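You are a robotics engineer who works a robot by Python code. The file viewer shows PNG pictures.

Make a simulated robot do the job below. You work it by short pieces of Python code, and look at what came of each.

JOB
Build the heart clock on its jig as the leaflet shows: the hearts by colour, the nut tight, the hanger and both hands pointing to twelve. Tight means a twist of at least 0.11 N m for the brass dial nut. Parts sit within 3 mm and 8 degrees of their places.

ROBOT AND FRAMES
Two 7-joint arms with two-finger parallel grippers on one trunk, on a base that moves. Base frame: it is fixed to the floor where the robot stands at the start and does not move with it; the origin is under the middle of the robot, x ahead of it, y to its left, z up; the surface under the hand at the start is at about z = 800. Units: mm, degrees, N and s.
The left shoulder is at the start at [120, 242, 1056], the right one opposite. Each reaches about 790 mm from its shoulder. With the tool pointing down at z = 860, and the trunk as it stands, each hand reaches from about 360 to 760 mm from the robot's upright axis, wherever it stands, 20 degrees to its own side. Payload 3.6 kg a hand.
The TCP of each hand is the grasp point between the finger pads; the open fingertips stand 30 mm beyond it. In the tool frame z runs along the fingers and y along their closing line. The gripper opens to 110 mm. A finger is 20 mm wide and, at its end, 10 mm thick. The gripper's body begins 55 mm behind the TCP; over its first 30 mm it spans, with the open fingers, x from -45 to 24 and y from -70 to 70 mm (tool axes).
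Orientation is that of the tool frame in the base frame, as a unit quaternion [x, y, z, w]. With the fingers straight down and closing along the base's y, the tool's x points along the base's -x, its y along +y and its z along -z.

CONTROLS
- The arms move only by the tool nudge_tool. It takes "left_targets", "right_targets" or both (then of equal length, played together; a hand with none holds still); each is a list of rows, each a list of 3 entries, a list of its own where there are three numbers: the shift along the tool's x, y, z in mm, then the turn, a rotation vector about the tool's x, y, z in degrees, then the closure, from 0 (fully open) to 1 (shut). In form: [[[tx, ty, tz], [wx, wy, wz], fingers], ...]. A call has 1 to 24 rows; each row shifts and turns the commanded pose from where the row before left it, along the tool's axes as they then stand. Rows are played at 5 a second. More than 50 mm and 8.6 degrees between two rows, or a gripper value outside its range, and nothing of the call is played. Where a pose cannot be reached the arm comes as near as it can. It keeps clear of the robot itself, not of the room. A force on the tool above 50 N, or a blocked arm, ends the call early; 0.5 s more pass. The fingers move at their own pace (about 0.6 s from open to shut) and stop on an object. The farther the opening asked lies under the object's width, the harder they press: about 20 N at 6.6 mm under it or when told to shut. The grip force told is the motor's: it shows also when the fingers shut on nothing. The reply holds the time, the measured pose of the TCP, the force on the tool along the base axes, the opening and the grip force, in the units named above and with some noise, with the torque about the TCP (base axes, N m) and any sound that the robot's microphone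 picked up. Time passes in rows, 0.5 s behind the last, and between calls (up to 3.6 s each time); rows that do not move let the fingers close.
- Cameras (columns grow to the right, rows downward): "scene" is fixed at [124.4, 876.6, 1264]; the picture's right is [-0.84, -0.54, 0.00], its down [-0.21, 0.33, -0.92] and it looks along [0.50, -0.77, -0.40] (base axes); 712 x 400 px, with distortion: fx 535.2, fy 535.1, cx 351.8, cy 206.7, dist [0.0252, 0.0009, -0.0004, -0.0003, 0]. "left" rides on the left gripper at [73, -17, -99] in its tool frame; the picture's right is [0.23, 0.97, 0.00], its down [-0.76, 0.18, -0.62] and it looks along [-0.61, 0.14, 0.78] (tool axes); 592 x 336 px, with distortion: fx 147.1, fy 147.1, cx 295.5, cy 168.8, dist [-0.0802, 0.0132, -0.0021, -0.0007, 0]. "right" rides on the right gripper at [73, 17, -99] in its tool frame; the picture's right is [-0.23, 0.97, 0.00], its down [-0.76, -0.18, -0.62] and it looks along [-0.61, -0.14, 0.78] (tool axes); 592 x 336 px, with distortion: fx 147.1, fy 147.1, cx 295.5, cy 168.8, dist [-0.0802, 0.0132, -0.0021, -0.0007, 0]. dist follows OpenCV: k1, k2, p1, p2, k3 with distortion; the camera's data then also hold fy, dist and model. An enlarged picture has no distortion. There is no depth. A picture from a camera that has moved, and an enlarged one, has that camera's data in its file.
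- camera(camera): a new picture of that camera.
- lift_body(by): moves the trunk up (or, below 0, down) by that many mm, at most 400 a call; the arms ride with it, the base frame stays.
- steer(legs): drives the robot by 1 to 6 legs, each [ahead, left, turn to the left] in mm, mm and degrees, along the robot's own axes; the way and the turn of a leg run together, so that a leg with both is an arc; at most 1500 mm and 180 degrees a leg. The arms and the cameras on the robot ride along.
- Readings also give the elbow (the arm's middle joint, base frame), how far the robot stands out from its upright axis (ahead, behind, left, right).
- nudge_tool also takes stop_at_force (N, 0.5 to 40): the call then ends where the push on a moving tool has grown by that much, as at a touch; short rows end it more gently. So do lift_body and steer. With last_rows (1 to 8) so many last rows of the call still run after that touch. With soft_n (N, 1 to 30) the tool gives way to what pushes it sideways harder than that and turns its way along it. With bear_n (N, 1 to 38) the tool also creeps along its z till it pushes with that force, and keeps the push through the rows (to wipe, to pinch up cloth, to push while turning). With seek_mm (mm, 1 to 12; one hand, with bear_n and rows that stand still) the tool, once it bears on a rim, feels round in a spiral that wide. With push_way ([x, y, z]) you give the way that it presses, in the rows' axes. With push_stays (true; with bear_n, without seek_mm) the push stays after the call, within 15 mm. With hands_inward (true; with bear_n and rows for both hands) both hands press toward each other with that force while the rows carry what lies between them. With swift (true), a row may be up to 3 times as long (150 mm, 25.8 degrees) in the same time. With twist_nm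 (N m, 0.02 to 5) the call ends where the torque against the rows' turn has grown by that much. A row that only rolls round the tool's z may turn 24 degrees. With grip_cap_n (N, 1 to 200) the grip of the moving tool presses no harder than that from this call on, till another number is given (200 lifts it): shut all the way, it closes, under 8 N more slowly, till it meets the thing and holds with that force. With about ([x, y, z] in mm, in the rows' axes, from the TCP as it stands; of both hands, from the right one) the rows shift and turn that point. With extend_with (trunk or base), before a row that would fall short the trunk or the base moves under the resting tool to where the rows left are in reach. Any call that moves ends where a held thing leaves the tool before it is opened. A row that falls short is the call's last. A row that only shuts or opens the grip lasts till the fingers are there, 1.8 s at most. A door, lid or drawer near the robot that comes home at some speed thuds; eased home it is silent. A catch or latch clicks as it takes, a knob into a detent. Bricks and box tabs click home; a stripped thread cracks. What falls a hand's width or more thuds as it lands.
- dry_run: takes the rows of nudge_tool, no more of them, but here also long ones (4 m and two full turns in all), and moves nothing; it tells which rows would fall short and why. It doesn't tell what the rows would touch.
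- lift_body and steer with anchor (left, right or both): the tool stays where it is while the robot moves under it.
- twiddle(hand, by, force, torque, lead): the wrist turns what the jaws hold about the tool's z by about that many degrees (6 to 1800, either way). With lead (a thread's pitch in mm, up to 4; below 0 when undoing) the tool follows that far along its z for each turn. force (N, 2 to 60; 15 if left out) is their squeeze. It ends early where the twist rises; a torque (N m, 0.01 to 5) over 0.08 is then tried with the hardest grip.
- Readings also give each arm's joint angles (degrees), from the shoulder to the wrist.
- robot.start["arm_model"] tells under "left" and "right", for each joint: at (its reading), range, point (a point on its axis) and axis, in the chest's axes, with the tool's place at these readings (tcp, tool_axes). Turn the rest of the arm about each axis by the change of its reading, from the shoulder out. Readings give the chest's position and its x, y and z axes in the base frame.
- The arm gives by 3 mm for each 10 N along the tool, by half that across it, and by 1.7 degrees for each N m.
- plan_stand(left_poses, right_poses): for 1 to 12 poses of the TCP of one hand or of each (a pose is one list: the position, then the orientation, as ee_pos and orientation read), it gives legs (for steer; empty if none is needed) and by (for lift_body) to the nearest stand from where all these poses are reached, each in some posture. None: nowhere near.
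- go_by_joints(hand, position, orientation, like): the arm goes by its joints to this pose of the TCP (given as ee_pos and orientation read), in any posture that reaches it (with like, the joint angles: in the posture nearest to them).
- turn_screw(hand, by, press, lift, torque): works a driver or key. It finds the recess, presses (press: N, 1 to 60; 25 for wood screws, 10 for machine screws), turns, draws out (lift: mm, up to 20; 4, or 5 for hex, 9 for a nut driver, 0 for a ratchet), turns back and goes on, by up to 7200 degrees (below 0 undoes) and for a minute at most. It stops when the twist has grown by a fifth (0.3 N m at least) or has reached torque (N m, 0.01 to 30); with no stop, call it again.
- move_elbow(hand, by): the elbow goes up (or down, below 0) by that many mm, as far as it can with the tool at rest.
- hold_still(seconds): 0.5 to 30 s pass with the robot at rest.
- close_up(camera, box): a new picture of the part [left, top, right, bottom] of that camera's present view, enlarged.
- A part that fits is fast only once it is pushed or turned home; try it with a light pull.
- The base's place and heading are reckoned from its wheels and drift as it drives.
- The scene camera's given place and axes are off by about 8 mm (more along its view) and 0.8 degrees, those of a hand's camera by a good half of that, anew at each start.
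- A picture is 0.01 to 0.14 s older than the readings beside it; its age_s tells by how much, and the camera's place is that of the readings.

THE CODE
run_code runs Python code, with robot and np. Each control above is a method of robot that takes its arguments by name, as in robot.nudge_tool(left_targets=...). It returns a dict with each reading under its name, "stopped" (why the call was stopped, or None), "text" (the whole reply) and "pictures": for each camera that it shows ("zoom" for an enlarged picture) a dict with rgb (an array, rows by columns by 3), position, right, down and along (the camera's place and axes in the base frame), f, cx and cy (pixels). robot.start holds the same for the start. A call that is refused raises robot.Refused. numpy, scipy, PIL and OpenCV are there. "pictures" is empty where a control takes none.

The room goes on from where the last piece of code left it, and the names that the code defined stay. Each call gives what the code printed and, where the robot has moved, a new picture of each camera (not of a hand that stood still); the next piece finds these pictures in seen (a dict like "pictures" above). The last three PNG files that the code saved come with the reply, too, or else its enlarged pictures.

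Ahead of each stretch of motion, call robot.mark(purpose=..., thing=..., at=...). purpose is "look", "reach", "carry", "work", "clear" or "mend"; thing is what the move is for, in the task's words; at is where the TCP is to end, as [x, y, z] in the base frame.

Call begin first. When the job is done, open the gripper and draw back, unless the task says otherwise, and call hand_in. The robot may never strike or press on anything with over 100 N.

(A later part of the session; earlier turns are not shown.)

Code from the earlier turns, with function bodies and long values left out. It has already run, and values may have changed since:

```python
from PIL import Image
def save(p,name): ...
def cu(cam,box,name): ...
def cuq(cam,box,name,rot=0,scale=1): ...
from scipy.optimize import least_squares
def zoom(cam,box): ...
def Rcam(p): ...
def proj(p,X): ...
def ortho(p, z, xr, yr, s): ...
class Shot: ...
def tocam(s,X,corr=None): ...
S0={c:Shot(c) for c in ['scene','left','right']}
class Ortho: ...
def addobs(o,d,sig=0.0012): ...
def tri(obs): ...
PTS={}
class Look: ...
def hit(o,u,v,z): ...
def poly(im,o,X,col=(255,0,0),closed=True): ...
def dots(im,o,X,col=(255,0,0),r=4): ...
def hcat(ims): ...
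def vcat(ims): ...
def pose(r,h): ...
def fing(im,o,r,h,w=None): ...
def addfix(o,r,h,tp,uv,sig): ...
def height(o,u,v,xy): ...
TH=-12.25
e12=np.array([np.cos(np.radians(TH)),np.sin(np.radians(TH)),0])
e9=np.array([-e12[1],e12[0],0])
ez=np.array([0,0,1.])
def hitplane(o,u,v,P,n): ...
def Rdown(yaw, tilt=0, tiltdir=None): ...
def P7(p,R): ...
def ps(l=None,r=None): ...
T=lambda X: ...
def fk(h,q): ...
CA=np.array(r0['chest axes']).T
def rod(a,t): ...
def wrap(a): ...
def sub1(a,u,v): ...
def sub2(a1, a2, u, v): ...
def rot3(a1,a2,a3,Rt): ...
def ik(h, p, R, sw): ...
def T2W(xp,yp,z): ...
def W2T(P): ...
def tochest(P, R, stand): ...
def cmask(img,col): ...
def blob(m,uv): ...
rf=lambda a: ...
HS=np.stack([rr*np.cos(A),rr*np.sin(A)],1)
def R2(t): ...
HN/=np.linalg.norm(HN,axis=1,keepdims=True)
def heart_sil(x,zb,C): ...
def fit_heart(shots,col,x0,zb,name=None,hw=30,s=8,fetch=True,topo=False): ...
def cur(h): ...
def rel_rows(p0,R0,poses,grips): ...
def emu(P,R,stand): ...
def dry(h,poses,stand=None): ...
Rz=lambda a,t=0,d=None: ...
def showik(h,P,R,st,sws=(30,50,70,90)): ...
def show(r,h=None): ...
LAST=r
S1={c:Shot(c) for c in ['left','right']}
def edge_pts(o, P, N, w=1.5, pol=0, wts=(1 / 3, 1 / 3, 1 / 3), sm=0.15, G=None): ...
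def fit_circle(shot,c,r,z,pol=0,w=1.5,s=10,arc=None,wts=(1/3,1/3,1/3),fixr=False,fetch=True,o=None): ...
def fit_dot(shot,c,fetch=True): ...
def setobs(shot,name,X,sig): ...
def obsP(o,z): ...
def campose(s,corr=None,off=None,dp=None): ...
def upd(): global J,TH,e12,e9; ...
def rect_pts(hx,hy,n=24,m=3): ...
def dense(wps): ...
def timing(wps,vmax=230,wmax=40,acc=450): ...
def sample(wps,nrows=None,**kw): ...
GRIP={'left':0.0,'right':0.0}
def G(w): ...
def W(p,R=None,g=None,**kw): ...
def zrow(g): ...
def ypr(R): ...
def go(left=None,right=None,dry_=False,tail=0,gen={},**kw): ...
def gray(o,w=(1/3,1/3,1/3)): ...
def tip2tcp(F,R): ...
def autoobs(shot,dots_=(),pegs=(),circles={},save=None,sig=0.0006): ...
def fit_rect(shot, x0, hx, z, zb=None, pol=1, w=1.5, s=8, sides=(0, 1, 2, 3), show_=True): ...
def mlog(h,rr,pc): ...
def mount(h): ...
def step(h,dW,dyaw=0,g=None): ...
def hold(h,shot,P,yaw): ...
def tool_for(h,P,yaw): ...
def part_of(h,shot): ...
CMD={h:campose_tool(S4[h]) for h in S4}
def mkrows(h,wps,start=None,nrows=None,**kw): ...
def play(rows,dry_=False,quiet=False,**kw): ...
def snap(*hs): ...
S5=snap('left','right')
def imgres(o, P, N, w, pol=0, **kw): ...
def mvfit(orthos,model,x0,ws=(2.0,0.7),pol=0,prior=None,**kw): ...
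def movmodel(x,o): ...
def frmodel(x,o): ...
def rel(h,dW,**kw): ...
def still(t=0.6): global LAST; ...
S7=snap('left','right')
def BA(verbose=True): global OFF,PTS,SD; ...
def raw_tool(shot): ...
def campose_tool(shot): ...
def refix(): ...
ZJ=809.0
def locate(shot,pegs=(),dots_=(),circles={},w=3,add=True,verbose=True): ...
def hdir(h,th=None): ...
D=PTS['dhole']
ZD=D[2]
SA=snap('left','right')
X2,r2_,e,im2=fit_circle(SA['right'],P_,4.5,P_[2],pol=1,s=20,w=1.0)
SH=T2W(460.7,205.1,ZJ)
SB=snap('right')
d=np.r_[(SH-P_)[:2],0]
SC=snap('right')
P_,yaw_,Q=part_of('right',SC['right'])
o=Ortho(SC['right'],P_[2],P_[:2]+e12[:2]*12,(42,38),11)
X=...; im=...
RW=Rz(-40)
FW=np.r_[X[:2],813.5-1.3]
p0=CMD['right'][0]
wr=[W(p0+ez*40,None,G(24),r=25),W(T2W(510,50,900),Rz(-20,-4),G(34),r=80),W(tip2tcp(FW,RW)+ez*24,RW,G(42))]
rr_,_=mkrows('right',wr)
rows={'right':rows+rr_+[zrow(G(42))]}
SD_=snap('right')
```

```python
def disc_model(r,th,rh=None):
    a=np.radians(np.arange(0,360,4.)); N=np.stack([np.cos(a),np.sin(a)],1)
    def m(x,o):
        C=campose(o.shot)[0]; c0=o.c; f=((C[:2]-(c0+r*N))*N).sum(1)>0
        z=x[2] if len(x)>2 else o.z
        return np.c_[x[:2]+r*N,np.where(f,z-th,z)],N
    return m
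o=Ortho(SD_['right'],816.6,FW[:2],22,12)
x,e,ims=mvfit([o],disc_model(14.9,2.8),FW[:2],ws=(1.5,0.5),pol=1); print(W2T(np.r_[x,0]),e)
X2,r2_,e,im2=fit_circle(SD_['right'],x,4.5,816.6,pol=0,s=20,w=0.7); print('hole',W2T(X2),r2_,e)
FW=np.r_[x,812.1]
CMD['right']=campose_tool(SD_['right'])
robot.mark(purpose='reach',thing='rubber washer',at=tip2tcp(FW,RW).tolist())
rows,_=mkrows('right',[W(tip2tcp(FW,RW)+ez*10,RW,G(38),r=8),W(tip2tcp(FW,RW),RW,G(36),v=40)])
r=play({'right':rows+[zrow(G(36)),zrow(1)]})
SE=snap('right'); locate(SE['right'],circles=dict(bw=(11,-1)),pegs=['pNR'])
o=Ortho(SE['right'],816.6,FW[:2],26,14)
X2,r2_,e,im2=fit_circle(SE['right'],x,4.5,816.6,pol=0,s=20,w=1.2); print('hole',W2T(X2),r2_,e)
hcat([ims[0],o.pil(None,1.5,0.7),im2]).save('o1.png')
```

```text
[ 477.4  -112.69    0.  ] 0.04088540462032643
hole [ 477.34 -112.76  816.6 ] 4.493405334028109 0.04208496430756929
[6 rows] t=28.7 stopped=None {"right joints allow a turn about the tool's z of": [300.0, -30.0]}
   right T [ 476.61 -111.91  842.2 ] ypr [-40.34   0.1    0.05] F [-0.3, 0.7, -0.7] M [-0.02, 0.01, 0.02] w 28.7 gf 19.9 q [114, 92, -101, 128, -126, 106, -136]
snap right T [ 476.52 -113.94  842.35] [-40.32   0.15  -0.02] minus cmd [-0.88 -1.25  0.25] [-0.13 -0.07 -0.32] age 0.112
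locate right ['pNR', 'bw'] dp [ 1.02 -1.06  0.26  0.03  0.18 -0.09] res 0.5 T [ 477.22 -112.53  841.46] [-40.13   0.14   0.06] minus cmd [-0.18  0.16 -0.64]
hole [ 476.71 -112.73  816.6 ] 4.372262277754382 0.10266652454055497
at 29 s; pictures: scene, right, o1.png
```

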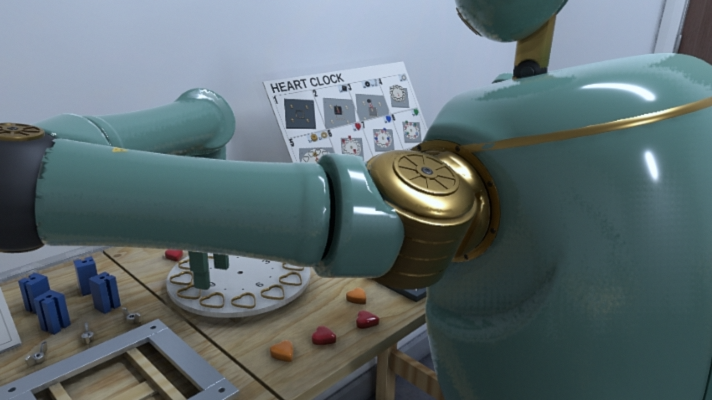

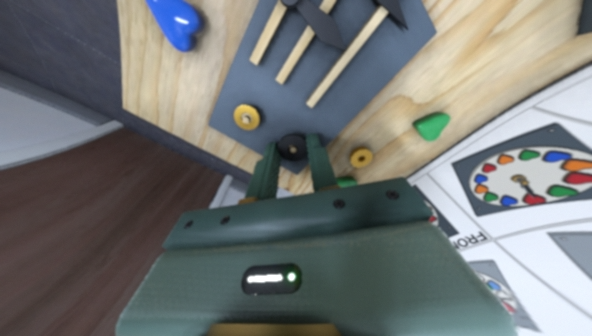

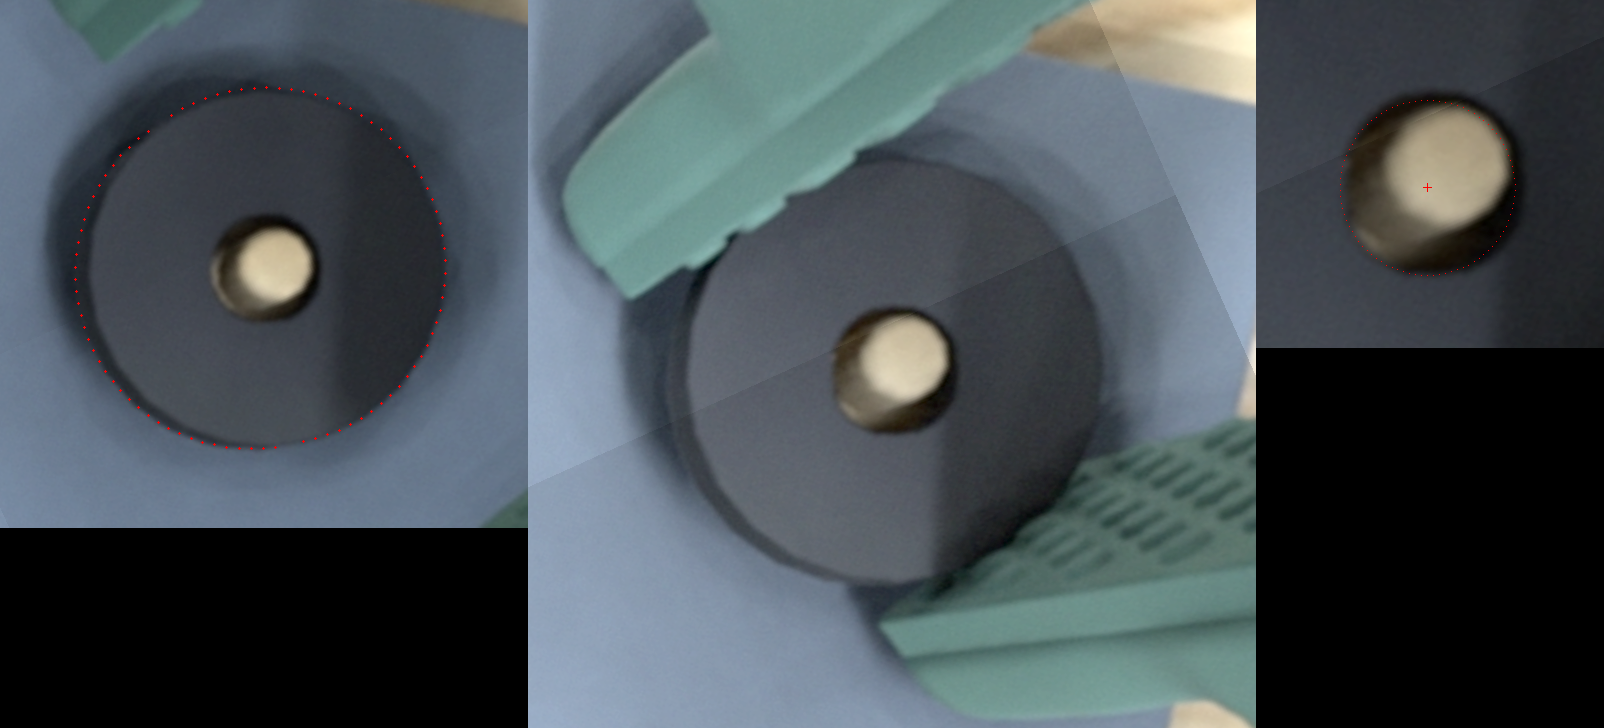

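```python
Xw=hit(o,367,371,816.6); hold('right',SE['right'],Xw,TH-40)
CMD['right']=campose_tool(SE['right']); p0=CMD['right'][0]
pW,RW2=tool_for('right',SH+ez*(59+3+4),TH-40)
wr=[W(p0+ez*45,r=28),W(T2W(515,50,915),r=90),W(pW,RW2)]
go(None,wr,dry_=True)
robot.mark(purpose='carry',thing='rubber washer',at=pW.tolist())
r=go(None,wr,tail=1)
SF=snap('right'); CMD['right']=locate(SF['right'],['pNL','pNR'])
def shaftview(shot,h='right',hw=22,s=20,gain=1.3):
    P_,yaw_,Q=part_of(h,shot); print('part',W2T(P_),'yaw',round(yaw_-TH,2),'off',W2T(P_-SH))
    o=Ortho(shot,P_[2],P_[:2],hw,s); im=o.pil(None,gain,0.8); dots(im,o,[SH+ez*z for z in (39,46,53,59)]); dots(im,o,P_,(0,255,0)); return P_,o,im
P_,o,im=shaftview(SF['right']); hcat([im,Ortho(SF['right'],827,SH[:2]+e12[:2]*10,55,8).pil(None,1.2)]).save('o1.png')
```

```text
held right [-0.05 -0.56 24.86]
12 rows: every row is in reach
[13 rows] t=31.6 stopped=None {"right joints allow a turn about the tool's z of": [280.0, -100.0]}
   right T [463.27 203.72 899.4 ] ypr [-40.34  -0.     0.  ] F [0.3, 0.5, 0.7] M [0.01, -0.02, -0.01] w 28.7 gf 19.6 q [113, 31, -88, 132, -118, 110, -74]
snap right T [463.7  203.96 900.02] [-40.3    0.06  -0.04] minus cmd [ 2.74 -1.61  0.16] [ 0.    0.13 -0.16] age 0.108
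locate right ['pNL', 'pNR'] dp [-0.13 -0.72  0.2   0.04 -0.01  0.02] res 0.4 T [463.29 204.29 899.36] [-40.32   0.02  -0.02] minus cmd [ 2.33 -1.29 -0.49]
part [462.96 203.81 874.51] yaw -40.18 off [ 2.26 -1.29 65.51]
at 32 s; pictures: scene, right, o1.png
```

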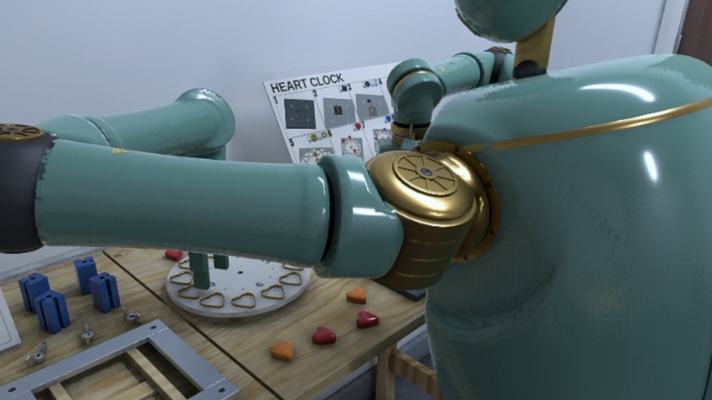

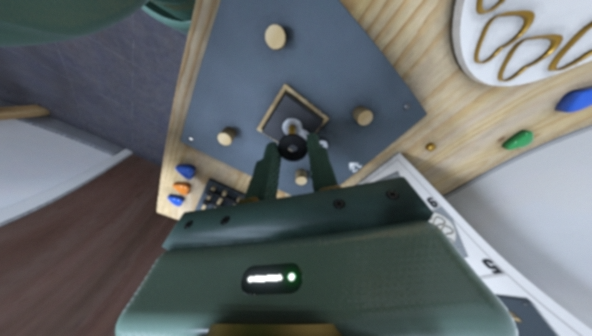

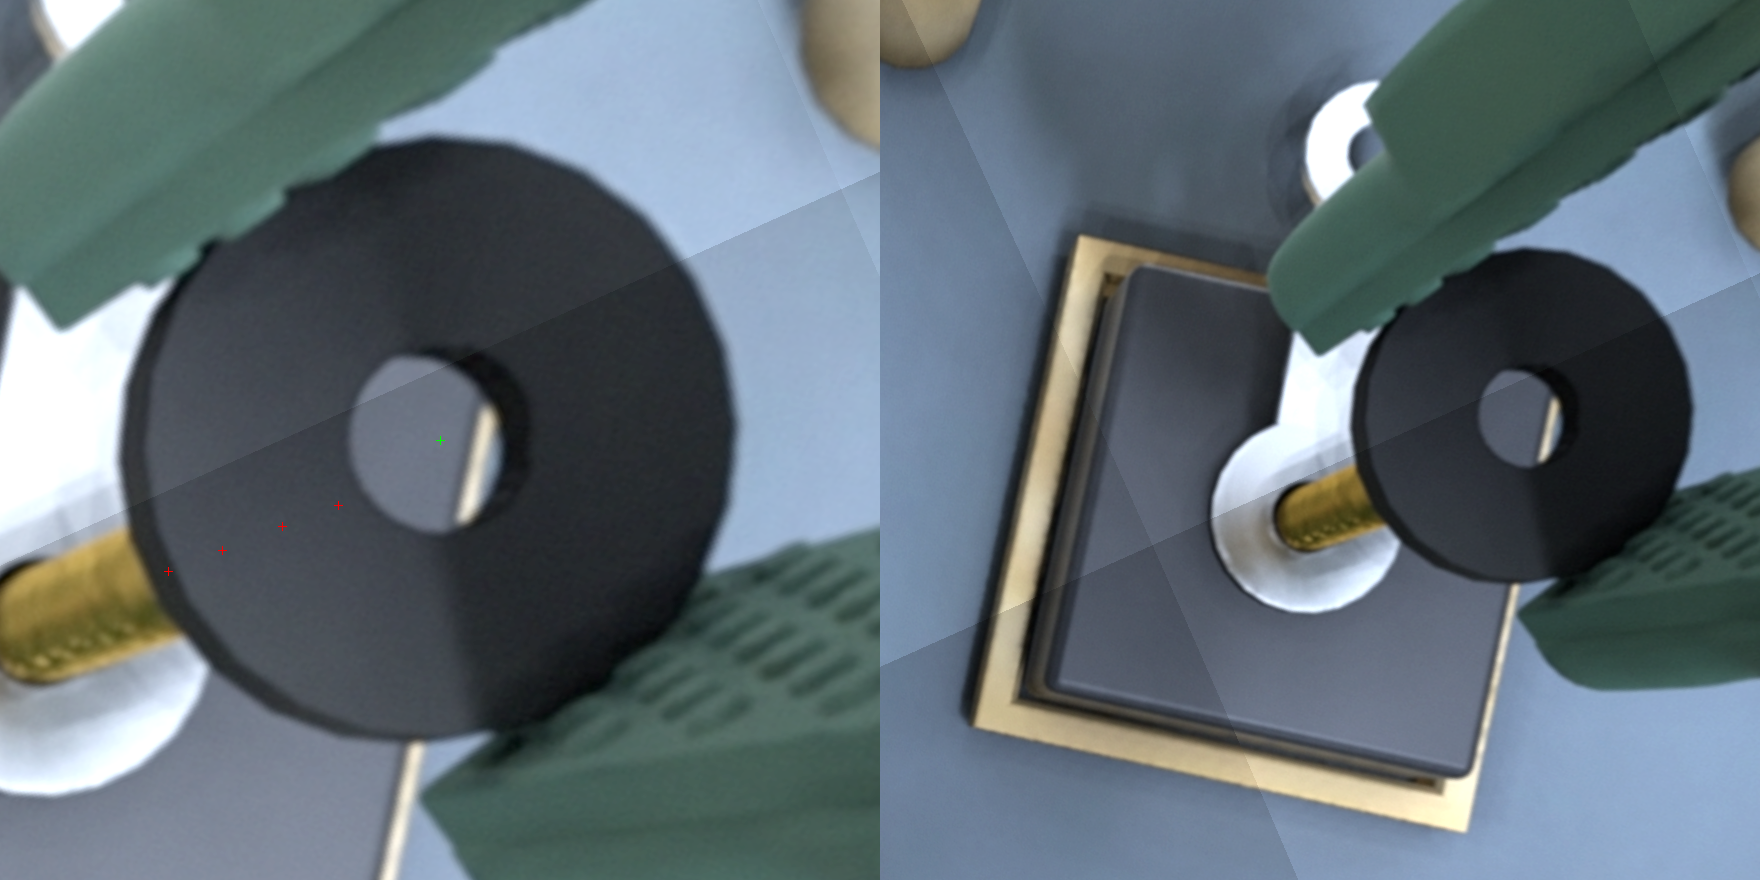

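```python
p1,R1=tool_for('right',SH+ez*63.5,TH-34); p2,R2_=tool_for('right',SH+ez*(39+3+2),TH-25)
robot.mark(purpose='carry',thing='rubber washer',at=(p2-ez*23).tolist())
r=go(None,[W(p1,R1,r=2),W(p2,R2_,v=120)],tail=1)
SG=snap('right'); CMD['right']=locate(SG['right'],['pNL','pNR'])
P_,o,im=shaftview(SG['right'],hw=18); im.save('o1.png')
```

```text
[7 rows] t=33.2 stopped=None {"right joints allow a turn about the tool's z of": [290.0, -90.0]}
   right T [460.4  206.07 877.  ] ypr [-25.33   0.33   0.11] F [-0.1, -0.9, -0.4] M [0.01, -0.01, -0.02] w 28.7 gf 19.6 q [113, 31, -92, 132, -119, 106, -86]
snap right T [460.43 206.59 878.74] [-25.46   0.27   0.23] minus cmd [-0.4   0.96  0.88] [ 0.06 -0.21 -0.32] age 0.106
locate right ['pNL', 'pNR'] dp [-0.14 -1.09  0.89  0.04  0.04 -0.  ] res 0.4 T [460.12 206.77 877.32] [-25.43   0.24   0.27] minus cmd [-0.71  1.14 -0.54]
part [460.06 206.3  852.46] yaw -25.3 off [-0.64  1.2  43.46]
at 33 s; pictures: scene, right, o1.png
```

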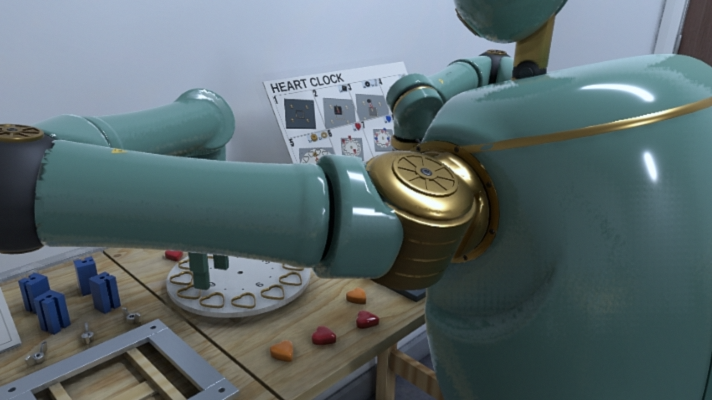

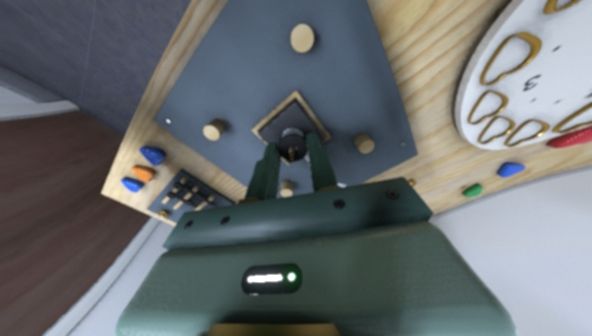

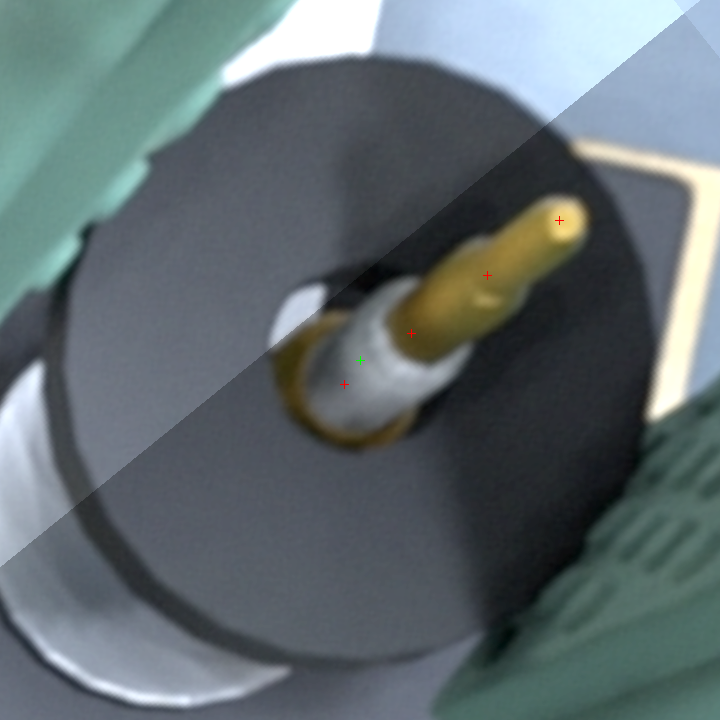

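```python
d=np.r_[(SH-P_)[:2],0]*0.8
robot.mark(purpose='carry',thing='rubber washer',at=(CMD['right'][0]+d-ez*22.5).tolist())
r=go(None,[rel('right',d-ez*0.5,r=0.5),rel('right',d-ez*24.5,v=20)],stop_at_force=3)
SHh=snap('right'); CMD['right']=locate(SHh['right'],['pNL','pNR'])
P_,o,im=shaftview(SHh['right'],hw=40,s=11); im.save('o1.png'); print('fingertip z',CMD['right'][0][2]-30)
```

```text
[7 rows] t=34.3 stopped=stopped in row 3 (right hand): the force on the tool changed by as much as was asked; the commanded pose now lies on the row's line, as far along as the tool got {"right joints allow a turn about the tool's z of": [290.0, -90.0], 'stopped in row 3 (right hand)': "the force on the tool changed by as much as was asked; the commanded pose now lies on the row's line, as far along as the tool got"}
   right T [461.82 205.66 876.8 ] ypr [-25.33   0.22   0.07] F [-0.1, 0.6, -0.5] M [0.03, -0.03, 0.01] w 28.7 gf 20.2 q [112, 31, -92, 132, -120, 106, -86]
snap right T [461.66 205.54 876.7 ] [-25.5    0.27   0.06] minus cmd [-0.17 -0.12 -0.1 ] [-0.05 -0.03 -0.16] age 0.118
locate right ['pNL', 'pNR'] dp [ 0.01 -1.39  0.32  0.05  0.05 -0.02] res 0.4 T [460.98 206.24 875.51] [-25.45   0.23   0.1 ] minus cmd [-0.84  0.58 -1.29]
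part [460.89 205.71 850.65] yaw -25.32 off [ 0.19  0.61 41.65]
fingertip z 845.5125332765749
at 34 s; pictures: scene, o1.png
```

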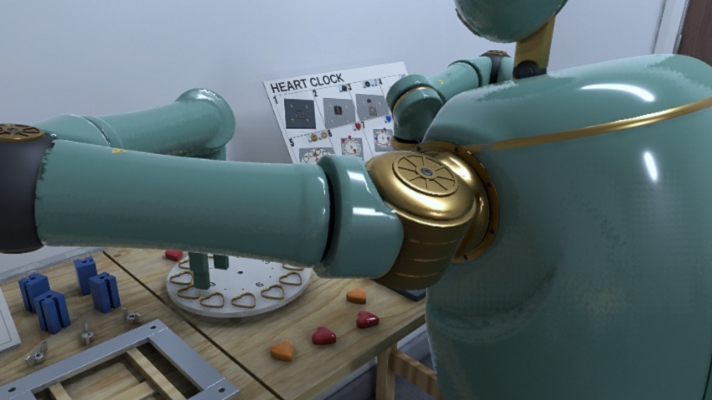

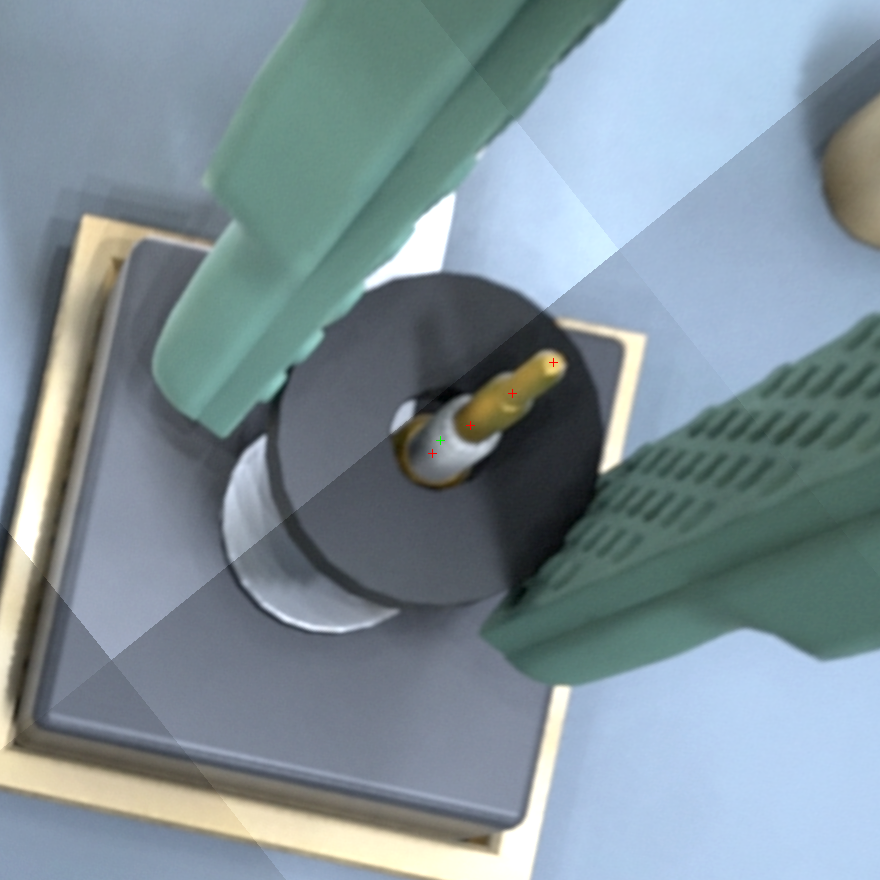

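```python
def ring(c,r,z,n=60): a=np.linspace(0,2*np.pi,n); return np.c_[c[0]+r*np.cos(a),c[1]+r*np.sin(a),np.full(n,z)]
ims=[]
for s in (SG['right'],SHh['right']):
    P_,yaw_,Q=part_of('right',s)
    o=Ortho(s,P_[2],P_[:2]+np.array([2,-2]),11,38); im=o.pil(None,1.6,0.7)
    dots(im,o,ring(P_,4.5,P_[2]),(0,255,0),1); dots(im,o,ring(SH,3.95,ZJ+38),(255,0,0),1); dots(im,o,ring(SH,2.75,ZJ+39),(0,0,255),1);dots(im,o,ring(SH,2.75,ZJ+45.5),(0,0,255),1); ims.append(im)
hcat(ims).save('o1.png'); print(LAST['right_force'],LAST['right_ft_torque'])
```

```text
[-0.1, 0.6, -0.5] [0.03, -0.03, 0.01]
at 34 s; pictures: o1.png
```

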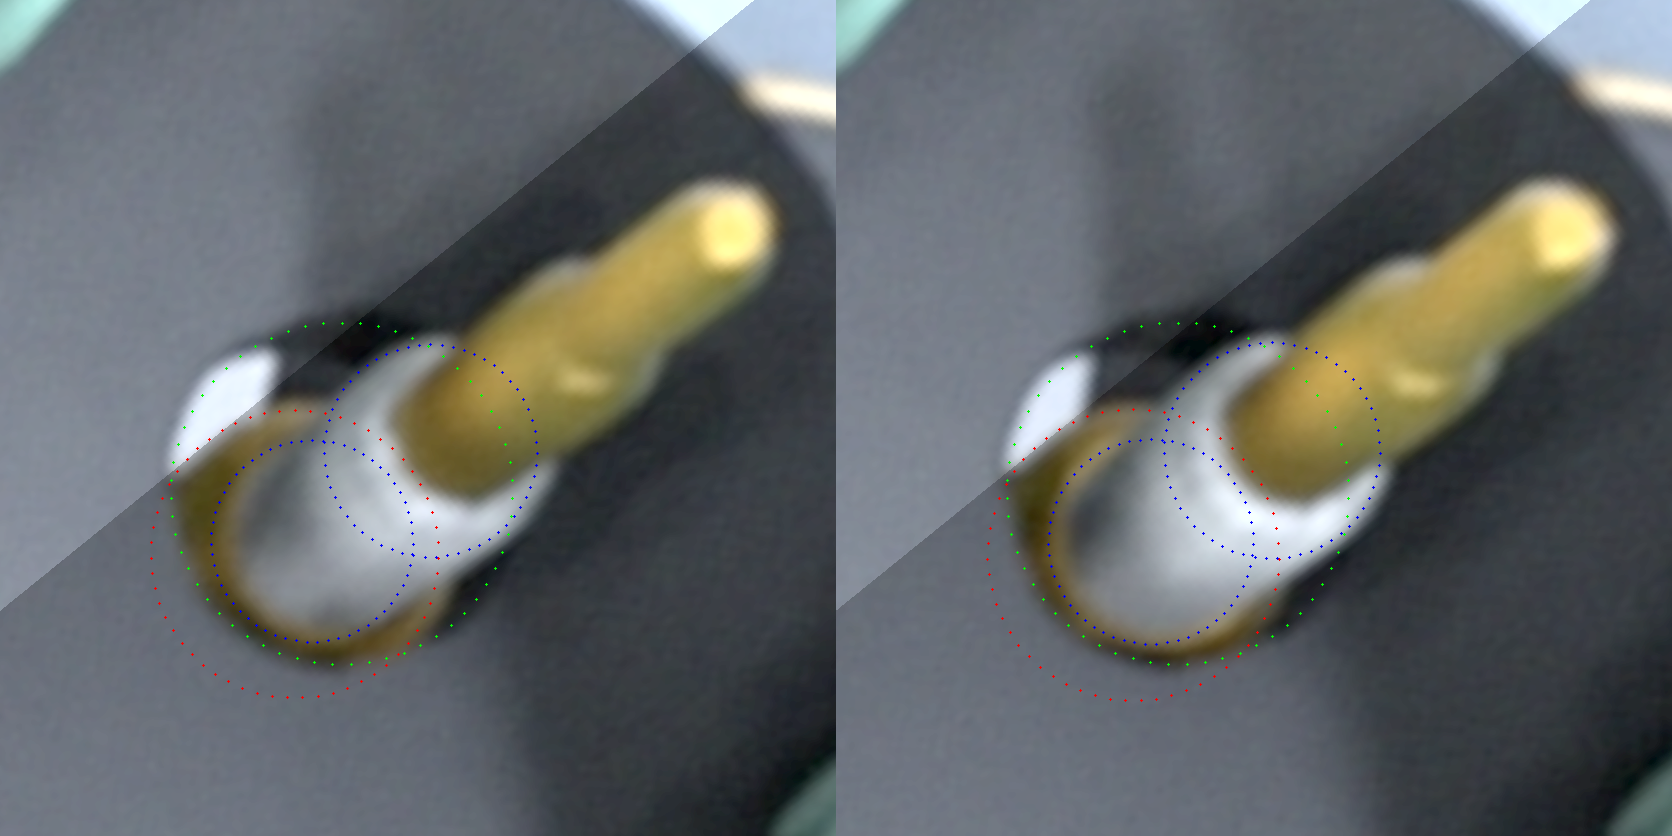

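```python
d=-e9*0.85-e12*0.05
r=play({'right':[step('right',d),step('right',-ez*1.0),step('right',-ez*1.5),step('right',-ez*2.5)]+[step('right',-ez*4.4)]*4},stop_at_force=5)
SI=snap('right'); CMD['right']=locate(SI['right'],['pNL','pNR'])
P_,o,im=shaftview(SI['right'],hw=40,s=11); im.save('o1.png'); print('fingertip z',CMD['right'][0][2]-30)
```

```text
[8 rows] t=36.6 stopped=stopped in row 8 (right hand): the force on the tool changed by as much as was asked; the commanded pose now lies on the row's line, as far along as the tool got {"right joints allow a turn about the tool's z of": [290.0, -90.0], 'stopped in row 8 (right hand)': "the force on the tool changed by as much as was asked; the commanded pose now lies on the row's line, as far along as the tool got"}
   right T [461.76 203.6  858.4 ] ypr [-25.48   0.33   0.11] F [0.3, 0.3, 0.5] M [0.01, 0.01, 0.03] w 28.7 gf 19.8 q [110, 31, -94, 133, -122, 104, -85]
snap right T [461.75 204.31 856.76] [-25.48   0.29   0.14] minus cmd [-0.01  0.71 -1.64] [0.04 0.01 0.  ] age 0.128
locate right ['pNL', 'pNR'] dp [-0.12  0.23 -0.55 -0.    0.02 -0.05] res 0.3 T [461.57 204.35 857.34] [-25.42   0.29   0.12] minus cmd [-0.19  0.75 -1.06]
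part [461.5  203.81 832.48] yaw -25.29 off [ 0.8  -1.29 23.48]
fingertip z 827.3419311138432
at 37 s; pictures: scene, right, o1.png
```

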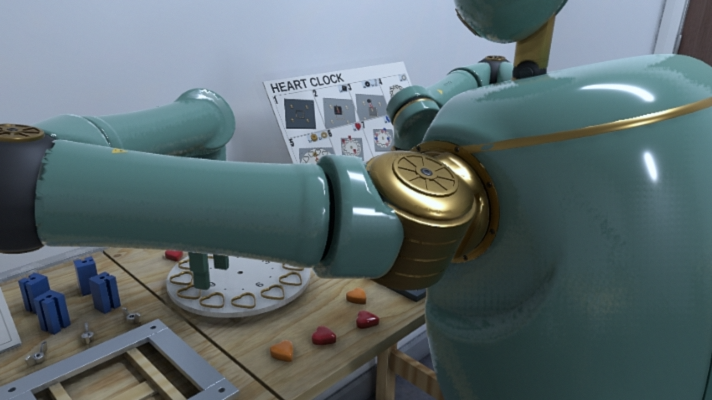

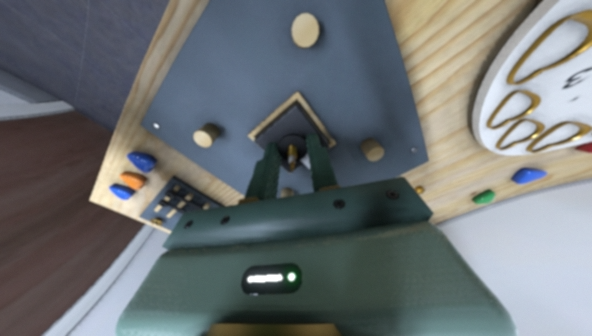

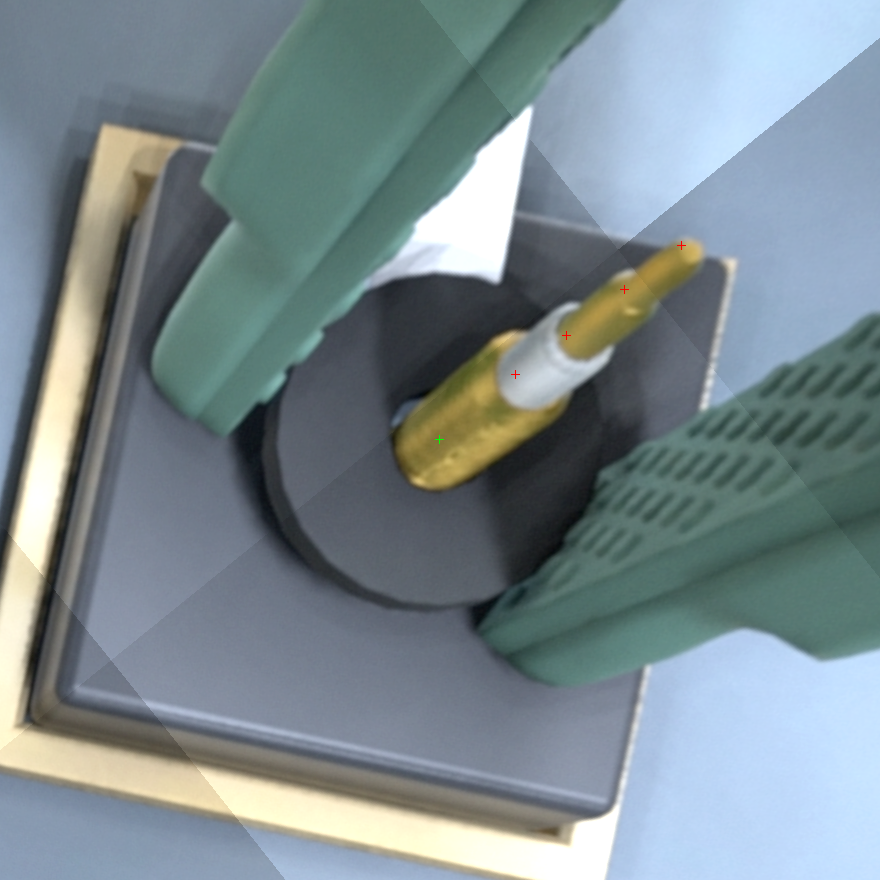

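```python
TIP={'right':32.3,'left':31.5}
DOTH=[1,2,4,5,7,8,10,11]
def dial_fit(pts):
    # pts: {hour: xyz}
    f=least_squares(lambda x:np.concatenate([x[:2]+x[3]*hdir(h,x[2])[:2]-p[:2] for h,p in pts.items()]),[D[0],D[1],TH,50],loss='soft_l1',f_scale=0.2); return f.x,np.abs(f.fun).max()
xd,e=dial_fit({h:PTS[f'd{h}'] for h in DOTH}); print(xd,xd[2]-TH,e,W2T(D))
THD=xd[2]; D=np.r_[xd[:2],ZD]
s=SA['left']
o=Ortho(s,ZD+4,(D+85*hdir(7,THD))[:2],26,20); im=o.pil(None,1.3)
c=(D+85*hdir(7,THD))[:2]
for off,col in ((0,(255,0,0)),(3,(0,255,0))): dots(im,o,np.c_[(HS+HN*off)@R2(THD).T+c,np.full(len(HS),ZD+4)],col,1)
o2=Look(s,D+85*hdir(3,THD)+ez*2,26,1040); 
hcat([im,o2.pil(1.3)]).save('o1.png')
```

```text
[657.66 352.8  -11.9   50.74] 0.3275292180812084 0.03234168978008256 [567.93 484.03 819.61]
at 37 s; pictures: none, as the robot has not moved
```

View /workdir/runs/start0/o1.png

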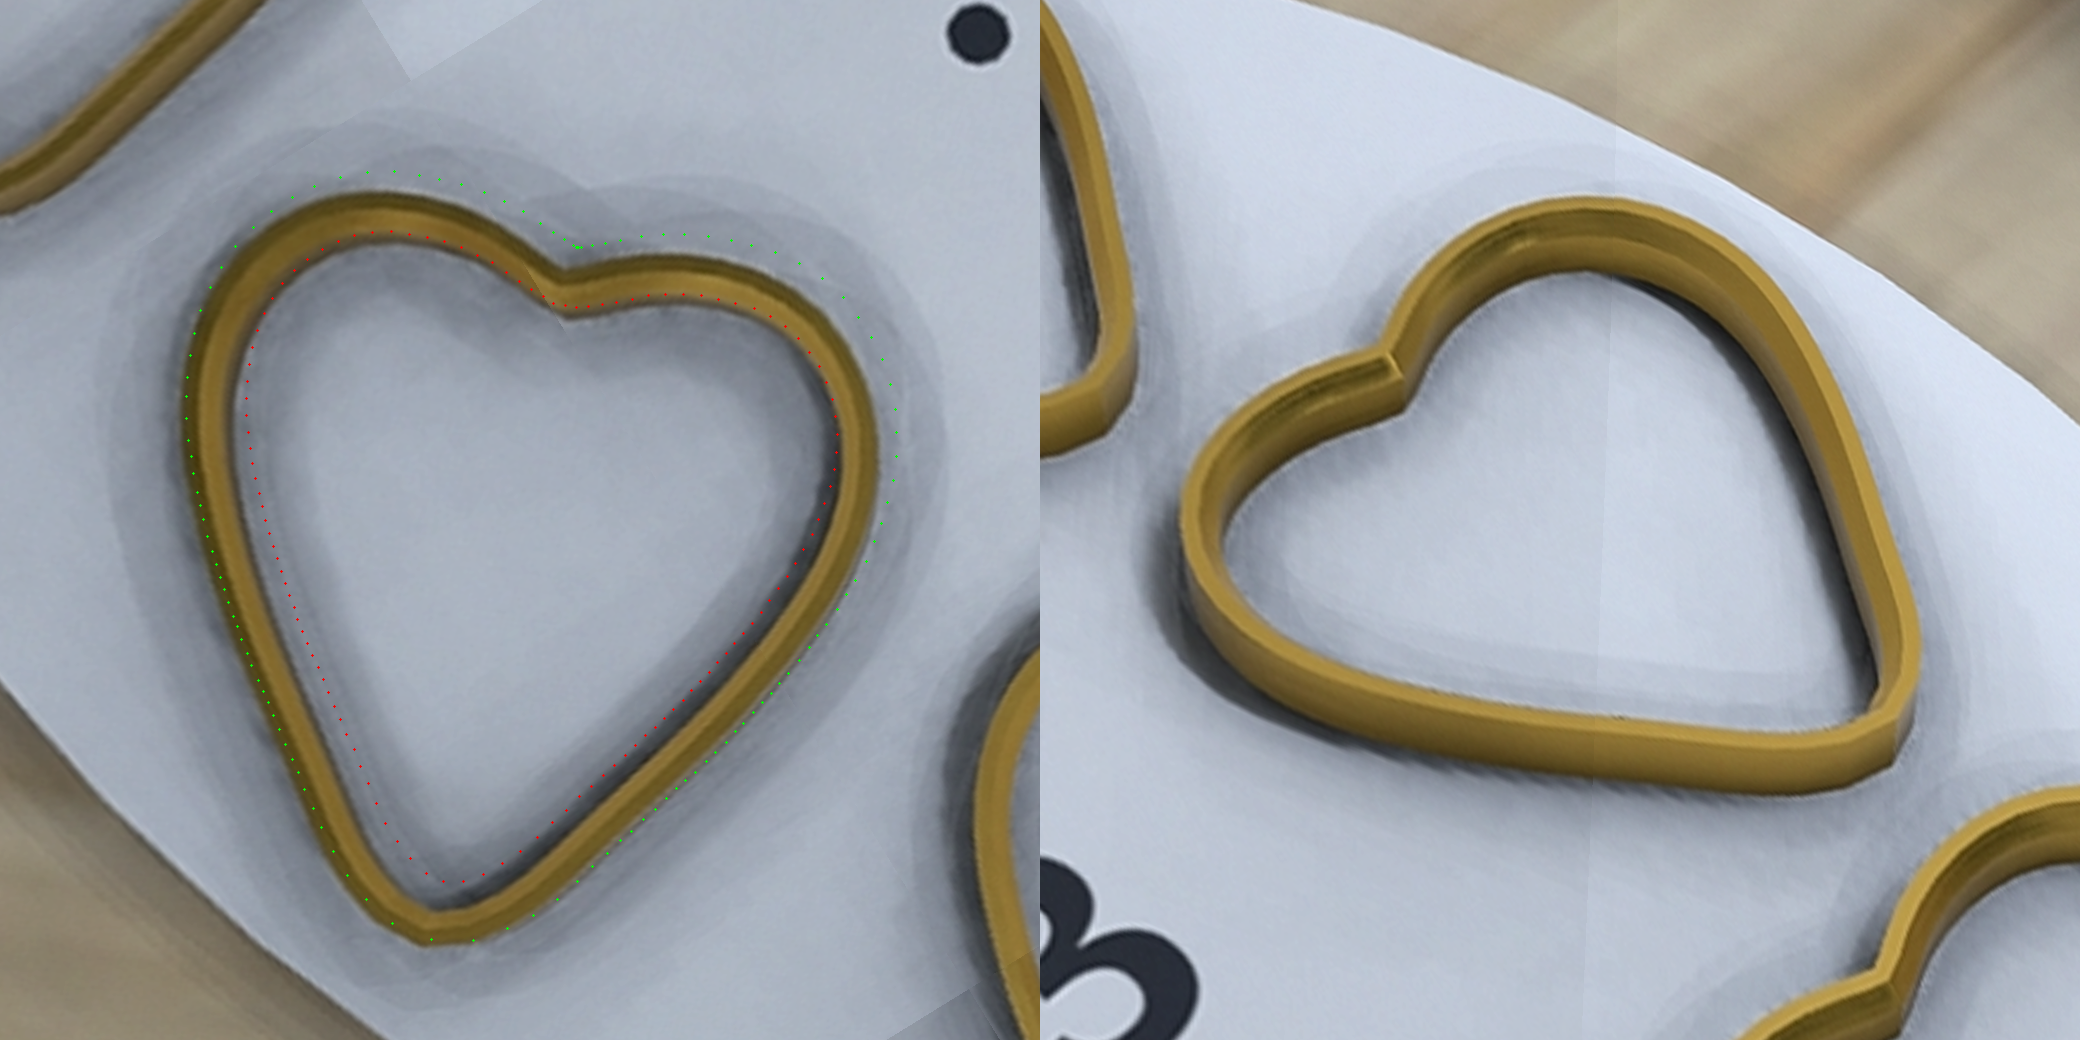

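```python
NOTCH=np.abs(np.arctan2(HS[:,1],HS[:,0]))>np.radians(14)
def bezmodel(zd,th=None,hb=4.0):
    def m(x,o):
        C=campose(o.shot)[0]; t=x[2]; P=(HS+HN*x[3])@R2(t).T+x[:2]; N=HN@R2(t).T
        f=((C[:2]-(HS@R2(THD).T+o.c))*(HN@R2(THD).T)).sum(1)>0
        return np.c_[P,np.where(f,zd,zd+hb)][NOTCH],N[NOTCH]
    return m
BZ={}
for h in (12,1,2,3,6,7,8):
    c=D+85*hdir(h,THD); o=Ortho(SA['left'],ZD+2,c[:2],28,8)
    x,e,ims=mvfit([o],bezmodel(ZD),[c[0],c[1],THD,2.7],ws=(1.0,0.5),pol=1,wts=(-0.5,0,1)); BZ[h]=(x[:2]-D[:2])@R2(THD); print(h,BZ[h],np.linalg.norm(BZ[h]),x[2]-THD,x[3],e)
f=least_squares(lambda x:np.concatenate([x[:2]+x[2]*hdir(h,0)[:2]-p for h,p in BZ.items()]),[0,0,85]); print(f.x,f.fun)
ims[0].save('o1.png')
```

```text
12 [86.08 -0.03] 86.08249715636406 -0.17766376134868977 2.6429509180992845 0.038782893868518034
1 [ 74.58 -43.03] 86.10780437289016 0.011653003651433735 2.617936248850431 0.03312084769370224
2 [ 43.15 -74.41] 86.01359433999157 0.051950265544382646 2.634897192598387 0.02033300407241849
3 [  0.13 -85.9 ] 85.89887469030809 -0.03941925722723916 2.6440174105177885 0.02708123136337058
6 [-85.81  -0.01] 85.81079664935542 -0.030797575154370094 2.6171195261979743 0.03868429294675321
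7 [-74.19  43.18] 85.84194767807138 -0.3140438981545852 2.527398579221367 0.05240815410824162
8 [-42.86  74.41] 85.86882322853944 0.021290319884531783 2.6485920947870243 0.02995936256454821
[ 0.15  0.02 85.95] [ 0.02  0.05  0.    0.08 -0.02 -0.    0.03 -0.03  0.02  0.03 -0.09 -0.18  0.04  0.05]
at 37 s; pictures: o1.png
```

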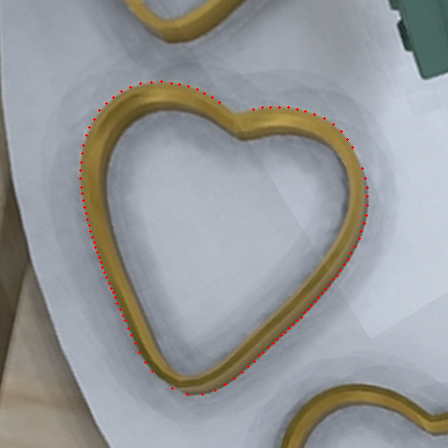

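```python
RB=Rdown(THD+32)
FBL=D+86*hdir(8,THD)-2.3*RB[:,1]; FBR=D+86*hdir(2,THD)-2.3*RB[:,1]
p0=CMD['right'][0]
rows=[zrow(G(39))]; GRIP['right']=G(39)
wr=[W(p0+ez*68,None,G(40),r=18),W(T2W(560,290,925),Rz(10),G(44),r=70),W(tip2tcp(FBR,RB)+ez*24,RB,G(46))]
rr_,_=mkrows('right',wr); rows={'right':rows+rr_+[zrow(G(46))]}
x=play(rows,dry_=True)
if 'every row' in x['text']:
    robot.mark(purpose='reach',thing='dial',at=wr[-1]['p'].tolist())
    r=play(rows)
    SJ=snap('left','right')
    CMD['right']=locate(SJ['right'],dots_=['d4','d5','d7','d8','d10','d2','d1','d11'])
    CMD['left']=locate(SJ['left'],dots_=['d4','d5','d7','d8','d10','d2','d1','d11'])
    Look(SJ['right'],SH+ez*25,60,800).pil(1.2).save('o1.png')
```

```text
15 rows: every row is in reach
[15 rows] t=39.7 stopped=None {"right joints allow a turn about the tool's z of": [360.0, 0.0]}
   right T [610.73 407.16 875.4 ] ypr [32.37  0.06  0.34] F [-0.3, 0.7, -0.1] M [0.01, -0.03, 0.01] w 46.0 gf 0.1 q [116, -10, -100, 65, -107, 100, -168]
snap left T [528.96 553.58 887.73] [30.62  0.43  0.1 ] minus cmd [ 2.34 -2.1   0.42] [ 0.23 -0.38 -0.38] age 0.108
snap right T [609.84 405.89 875.09] [32.3   0.07  0.23] minus cmd [-2.85 -2.    1.48] [ 0.24  0.01 -0.03] age 0.107
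rej d2 3.19 5.4
rej d1 2.21 1.1
locate right ['d4', 'd5', 'd7', 'd8', 'd10', 'd11'] dp [ 0.44 -0.5  -0.13  0.1   0.    0.06] res 0.6 T [609.08 406.11 874.75] [32.25 -0.02  0.29] minus cmd [-3.61 -1.78  1.14]
locate left ['d4', 'd5', 'd7', 'd8', 'd10', 'd2', 'd1', 'd11'] dp [ 0.45 -0.09 -0.25  0.01  0.03  0.05] res 0.7 T [528.46 553.81 887.86] [30.6   0.41  0.15] minus cmd [ 1.84 -1.88  0.56]
at 40 s; pictures: scene, right, o1.png
```

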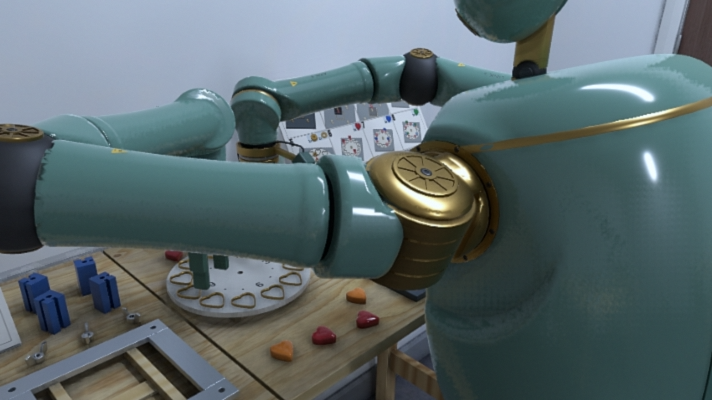

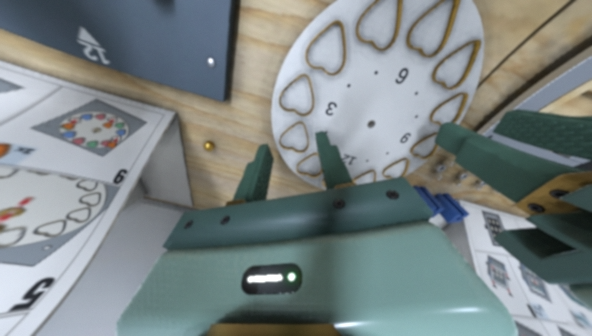

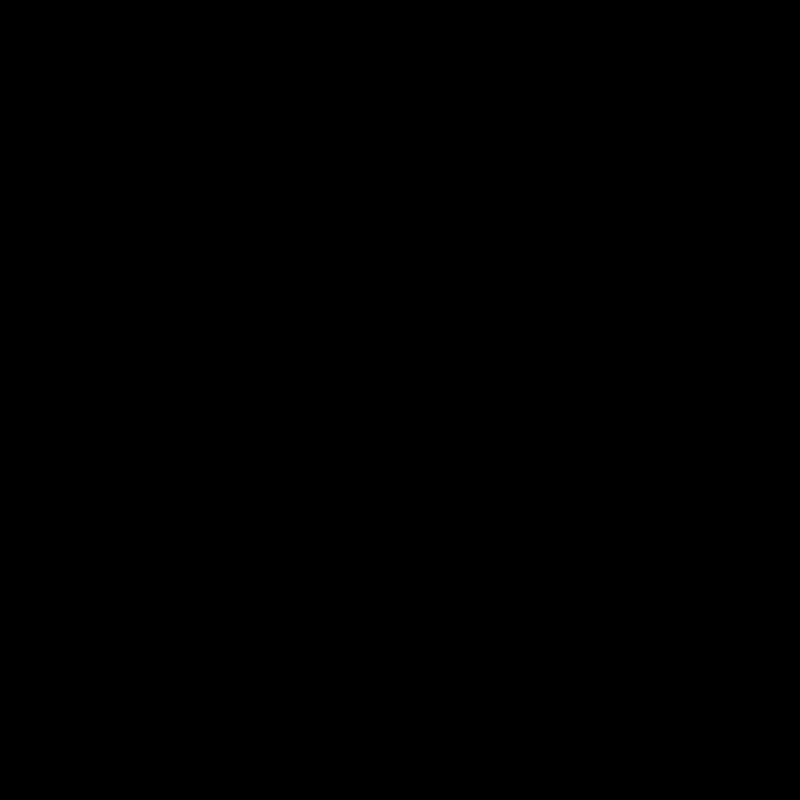

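```python
pl=FBL.copy(); pl[2]=ZD+32; pr=FBR.copy(); pr[2]=ZD+32.3
dT=np.r_[(SH-D)[:2],0]
x=robot.dry_run(left_targets=rel_rows(*CMD['left'],[(pl,RB),(pl+ez*58,RB),(pl+dT/2+ez*58,RB),(pl+dT+ez*58,RB),(pl+dT+ez*18,RB)],[.6]*5),
                right_targets=rel_rows(*CMD['right'],[(pr,RB),(pr+ez*58,RB),(pr+dT/2+ez*58,RB),(pr+dT+ez*58,RB),(pr+dT+ez*18,RB)],[.6]*5)); print(x['text'])
ST=(LAST['robot x, y, heading']); print(LAST['chest position'])
def chest(P,R):
    cp=np.array(LAST['chest position']); ca=np.array(LAST['chest axes']).T; return ca.T@(P-cp),ca.T@R
def showik(h,P,R,sws=(30,50,70,90)):
    global CA
    for sw in sws:
        print(h,sw,[np.round(q).astype(int).tolist() for q in ik(h,*chest(P,R),sw) if q[1]<110 and (q[5]<0)==(h=='left')])
showik('left',pl+dT+ez*40,RB); showik('right',pr+dT+ez*40,RB); Image.new('RGB',(8,8)).save('o1.png')
```

```text
every row is in reach
[245.6, 244.6, 1056.6]
left 30 [[158, -5, -121, 124, 144, -49, 139]]
left 50 [[143, 3, -111, 124, 133, -67, 157]]
left 70 [[126, 7, -99, 124, 129, -89, 171]]
left 90 [[109, 8, -86, 124, 132, -113, -175]]
right 30 [[164, 19, -151, 130, -63, 46, -163]]
right 50 [[153, 33, -136, 130, -85, 66, -155]]
right 70 [[135, 43, -115, 130, -103, 88, -157]]
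right 90 [[111, 46, -88, 130, -122, 113, -165]]
at 40 s; pictures: scene, o1.png
```

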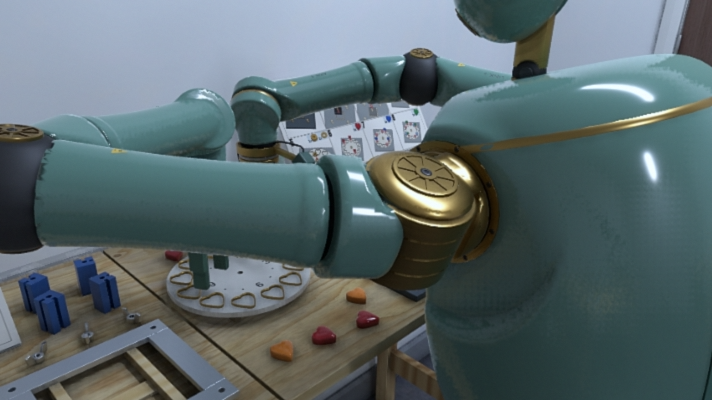

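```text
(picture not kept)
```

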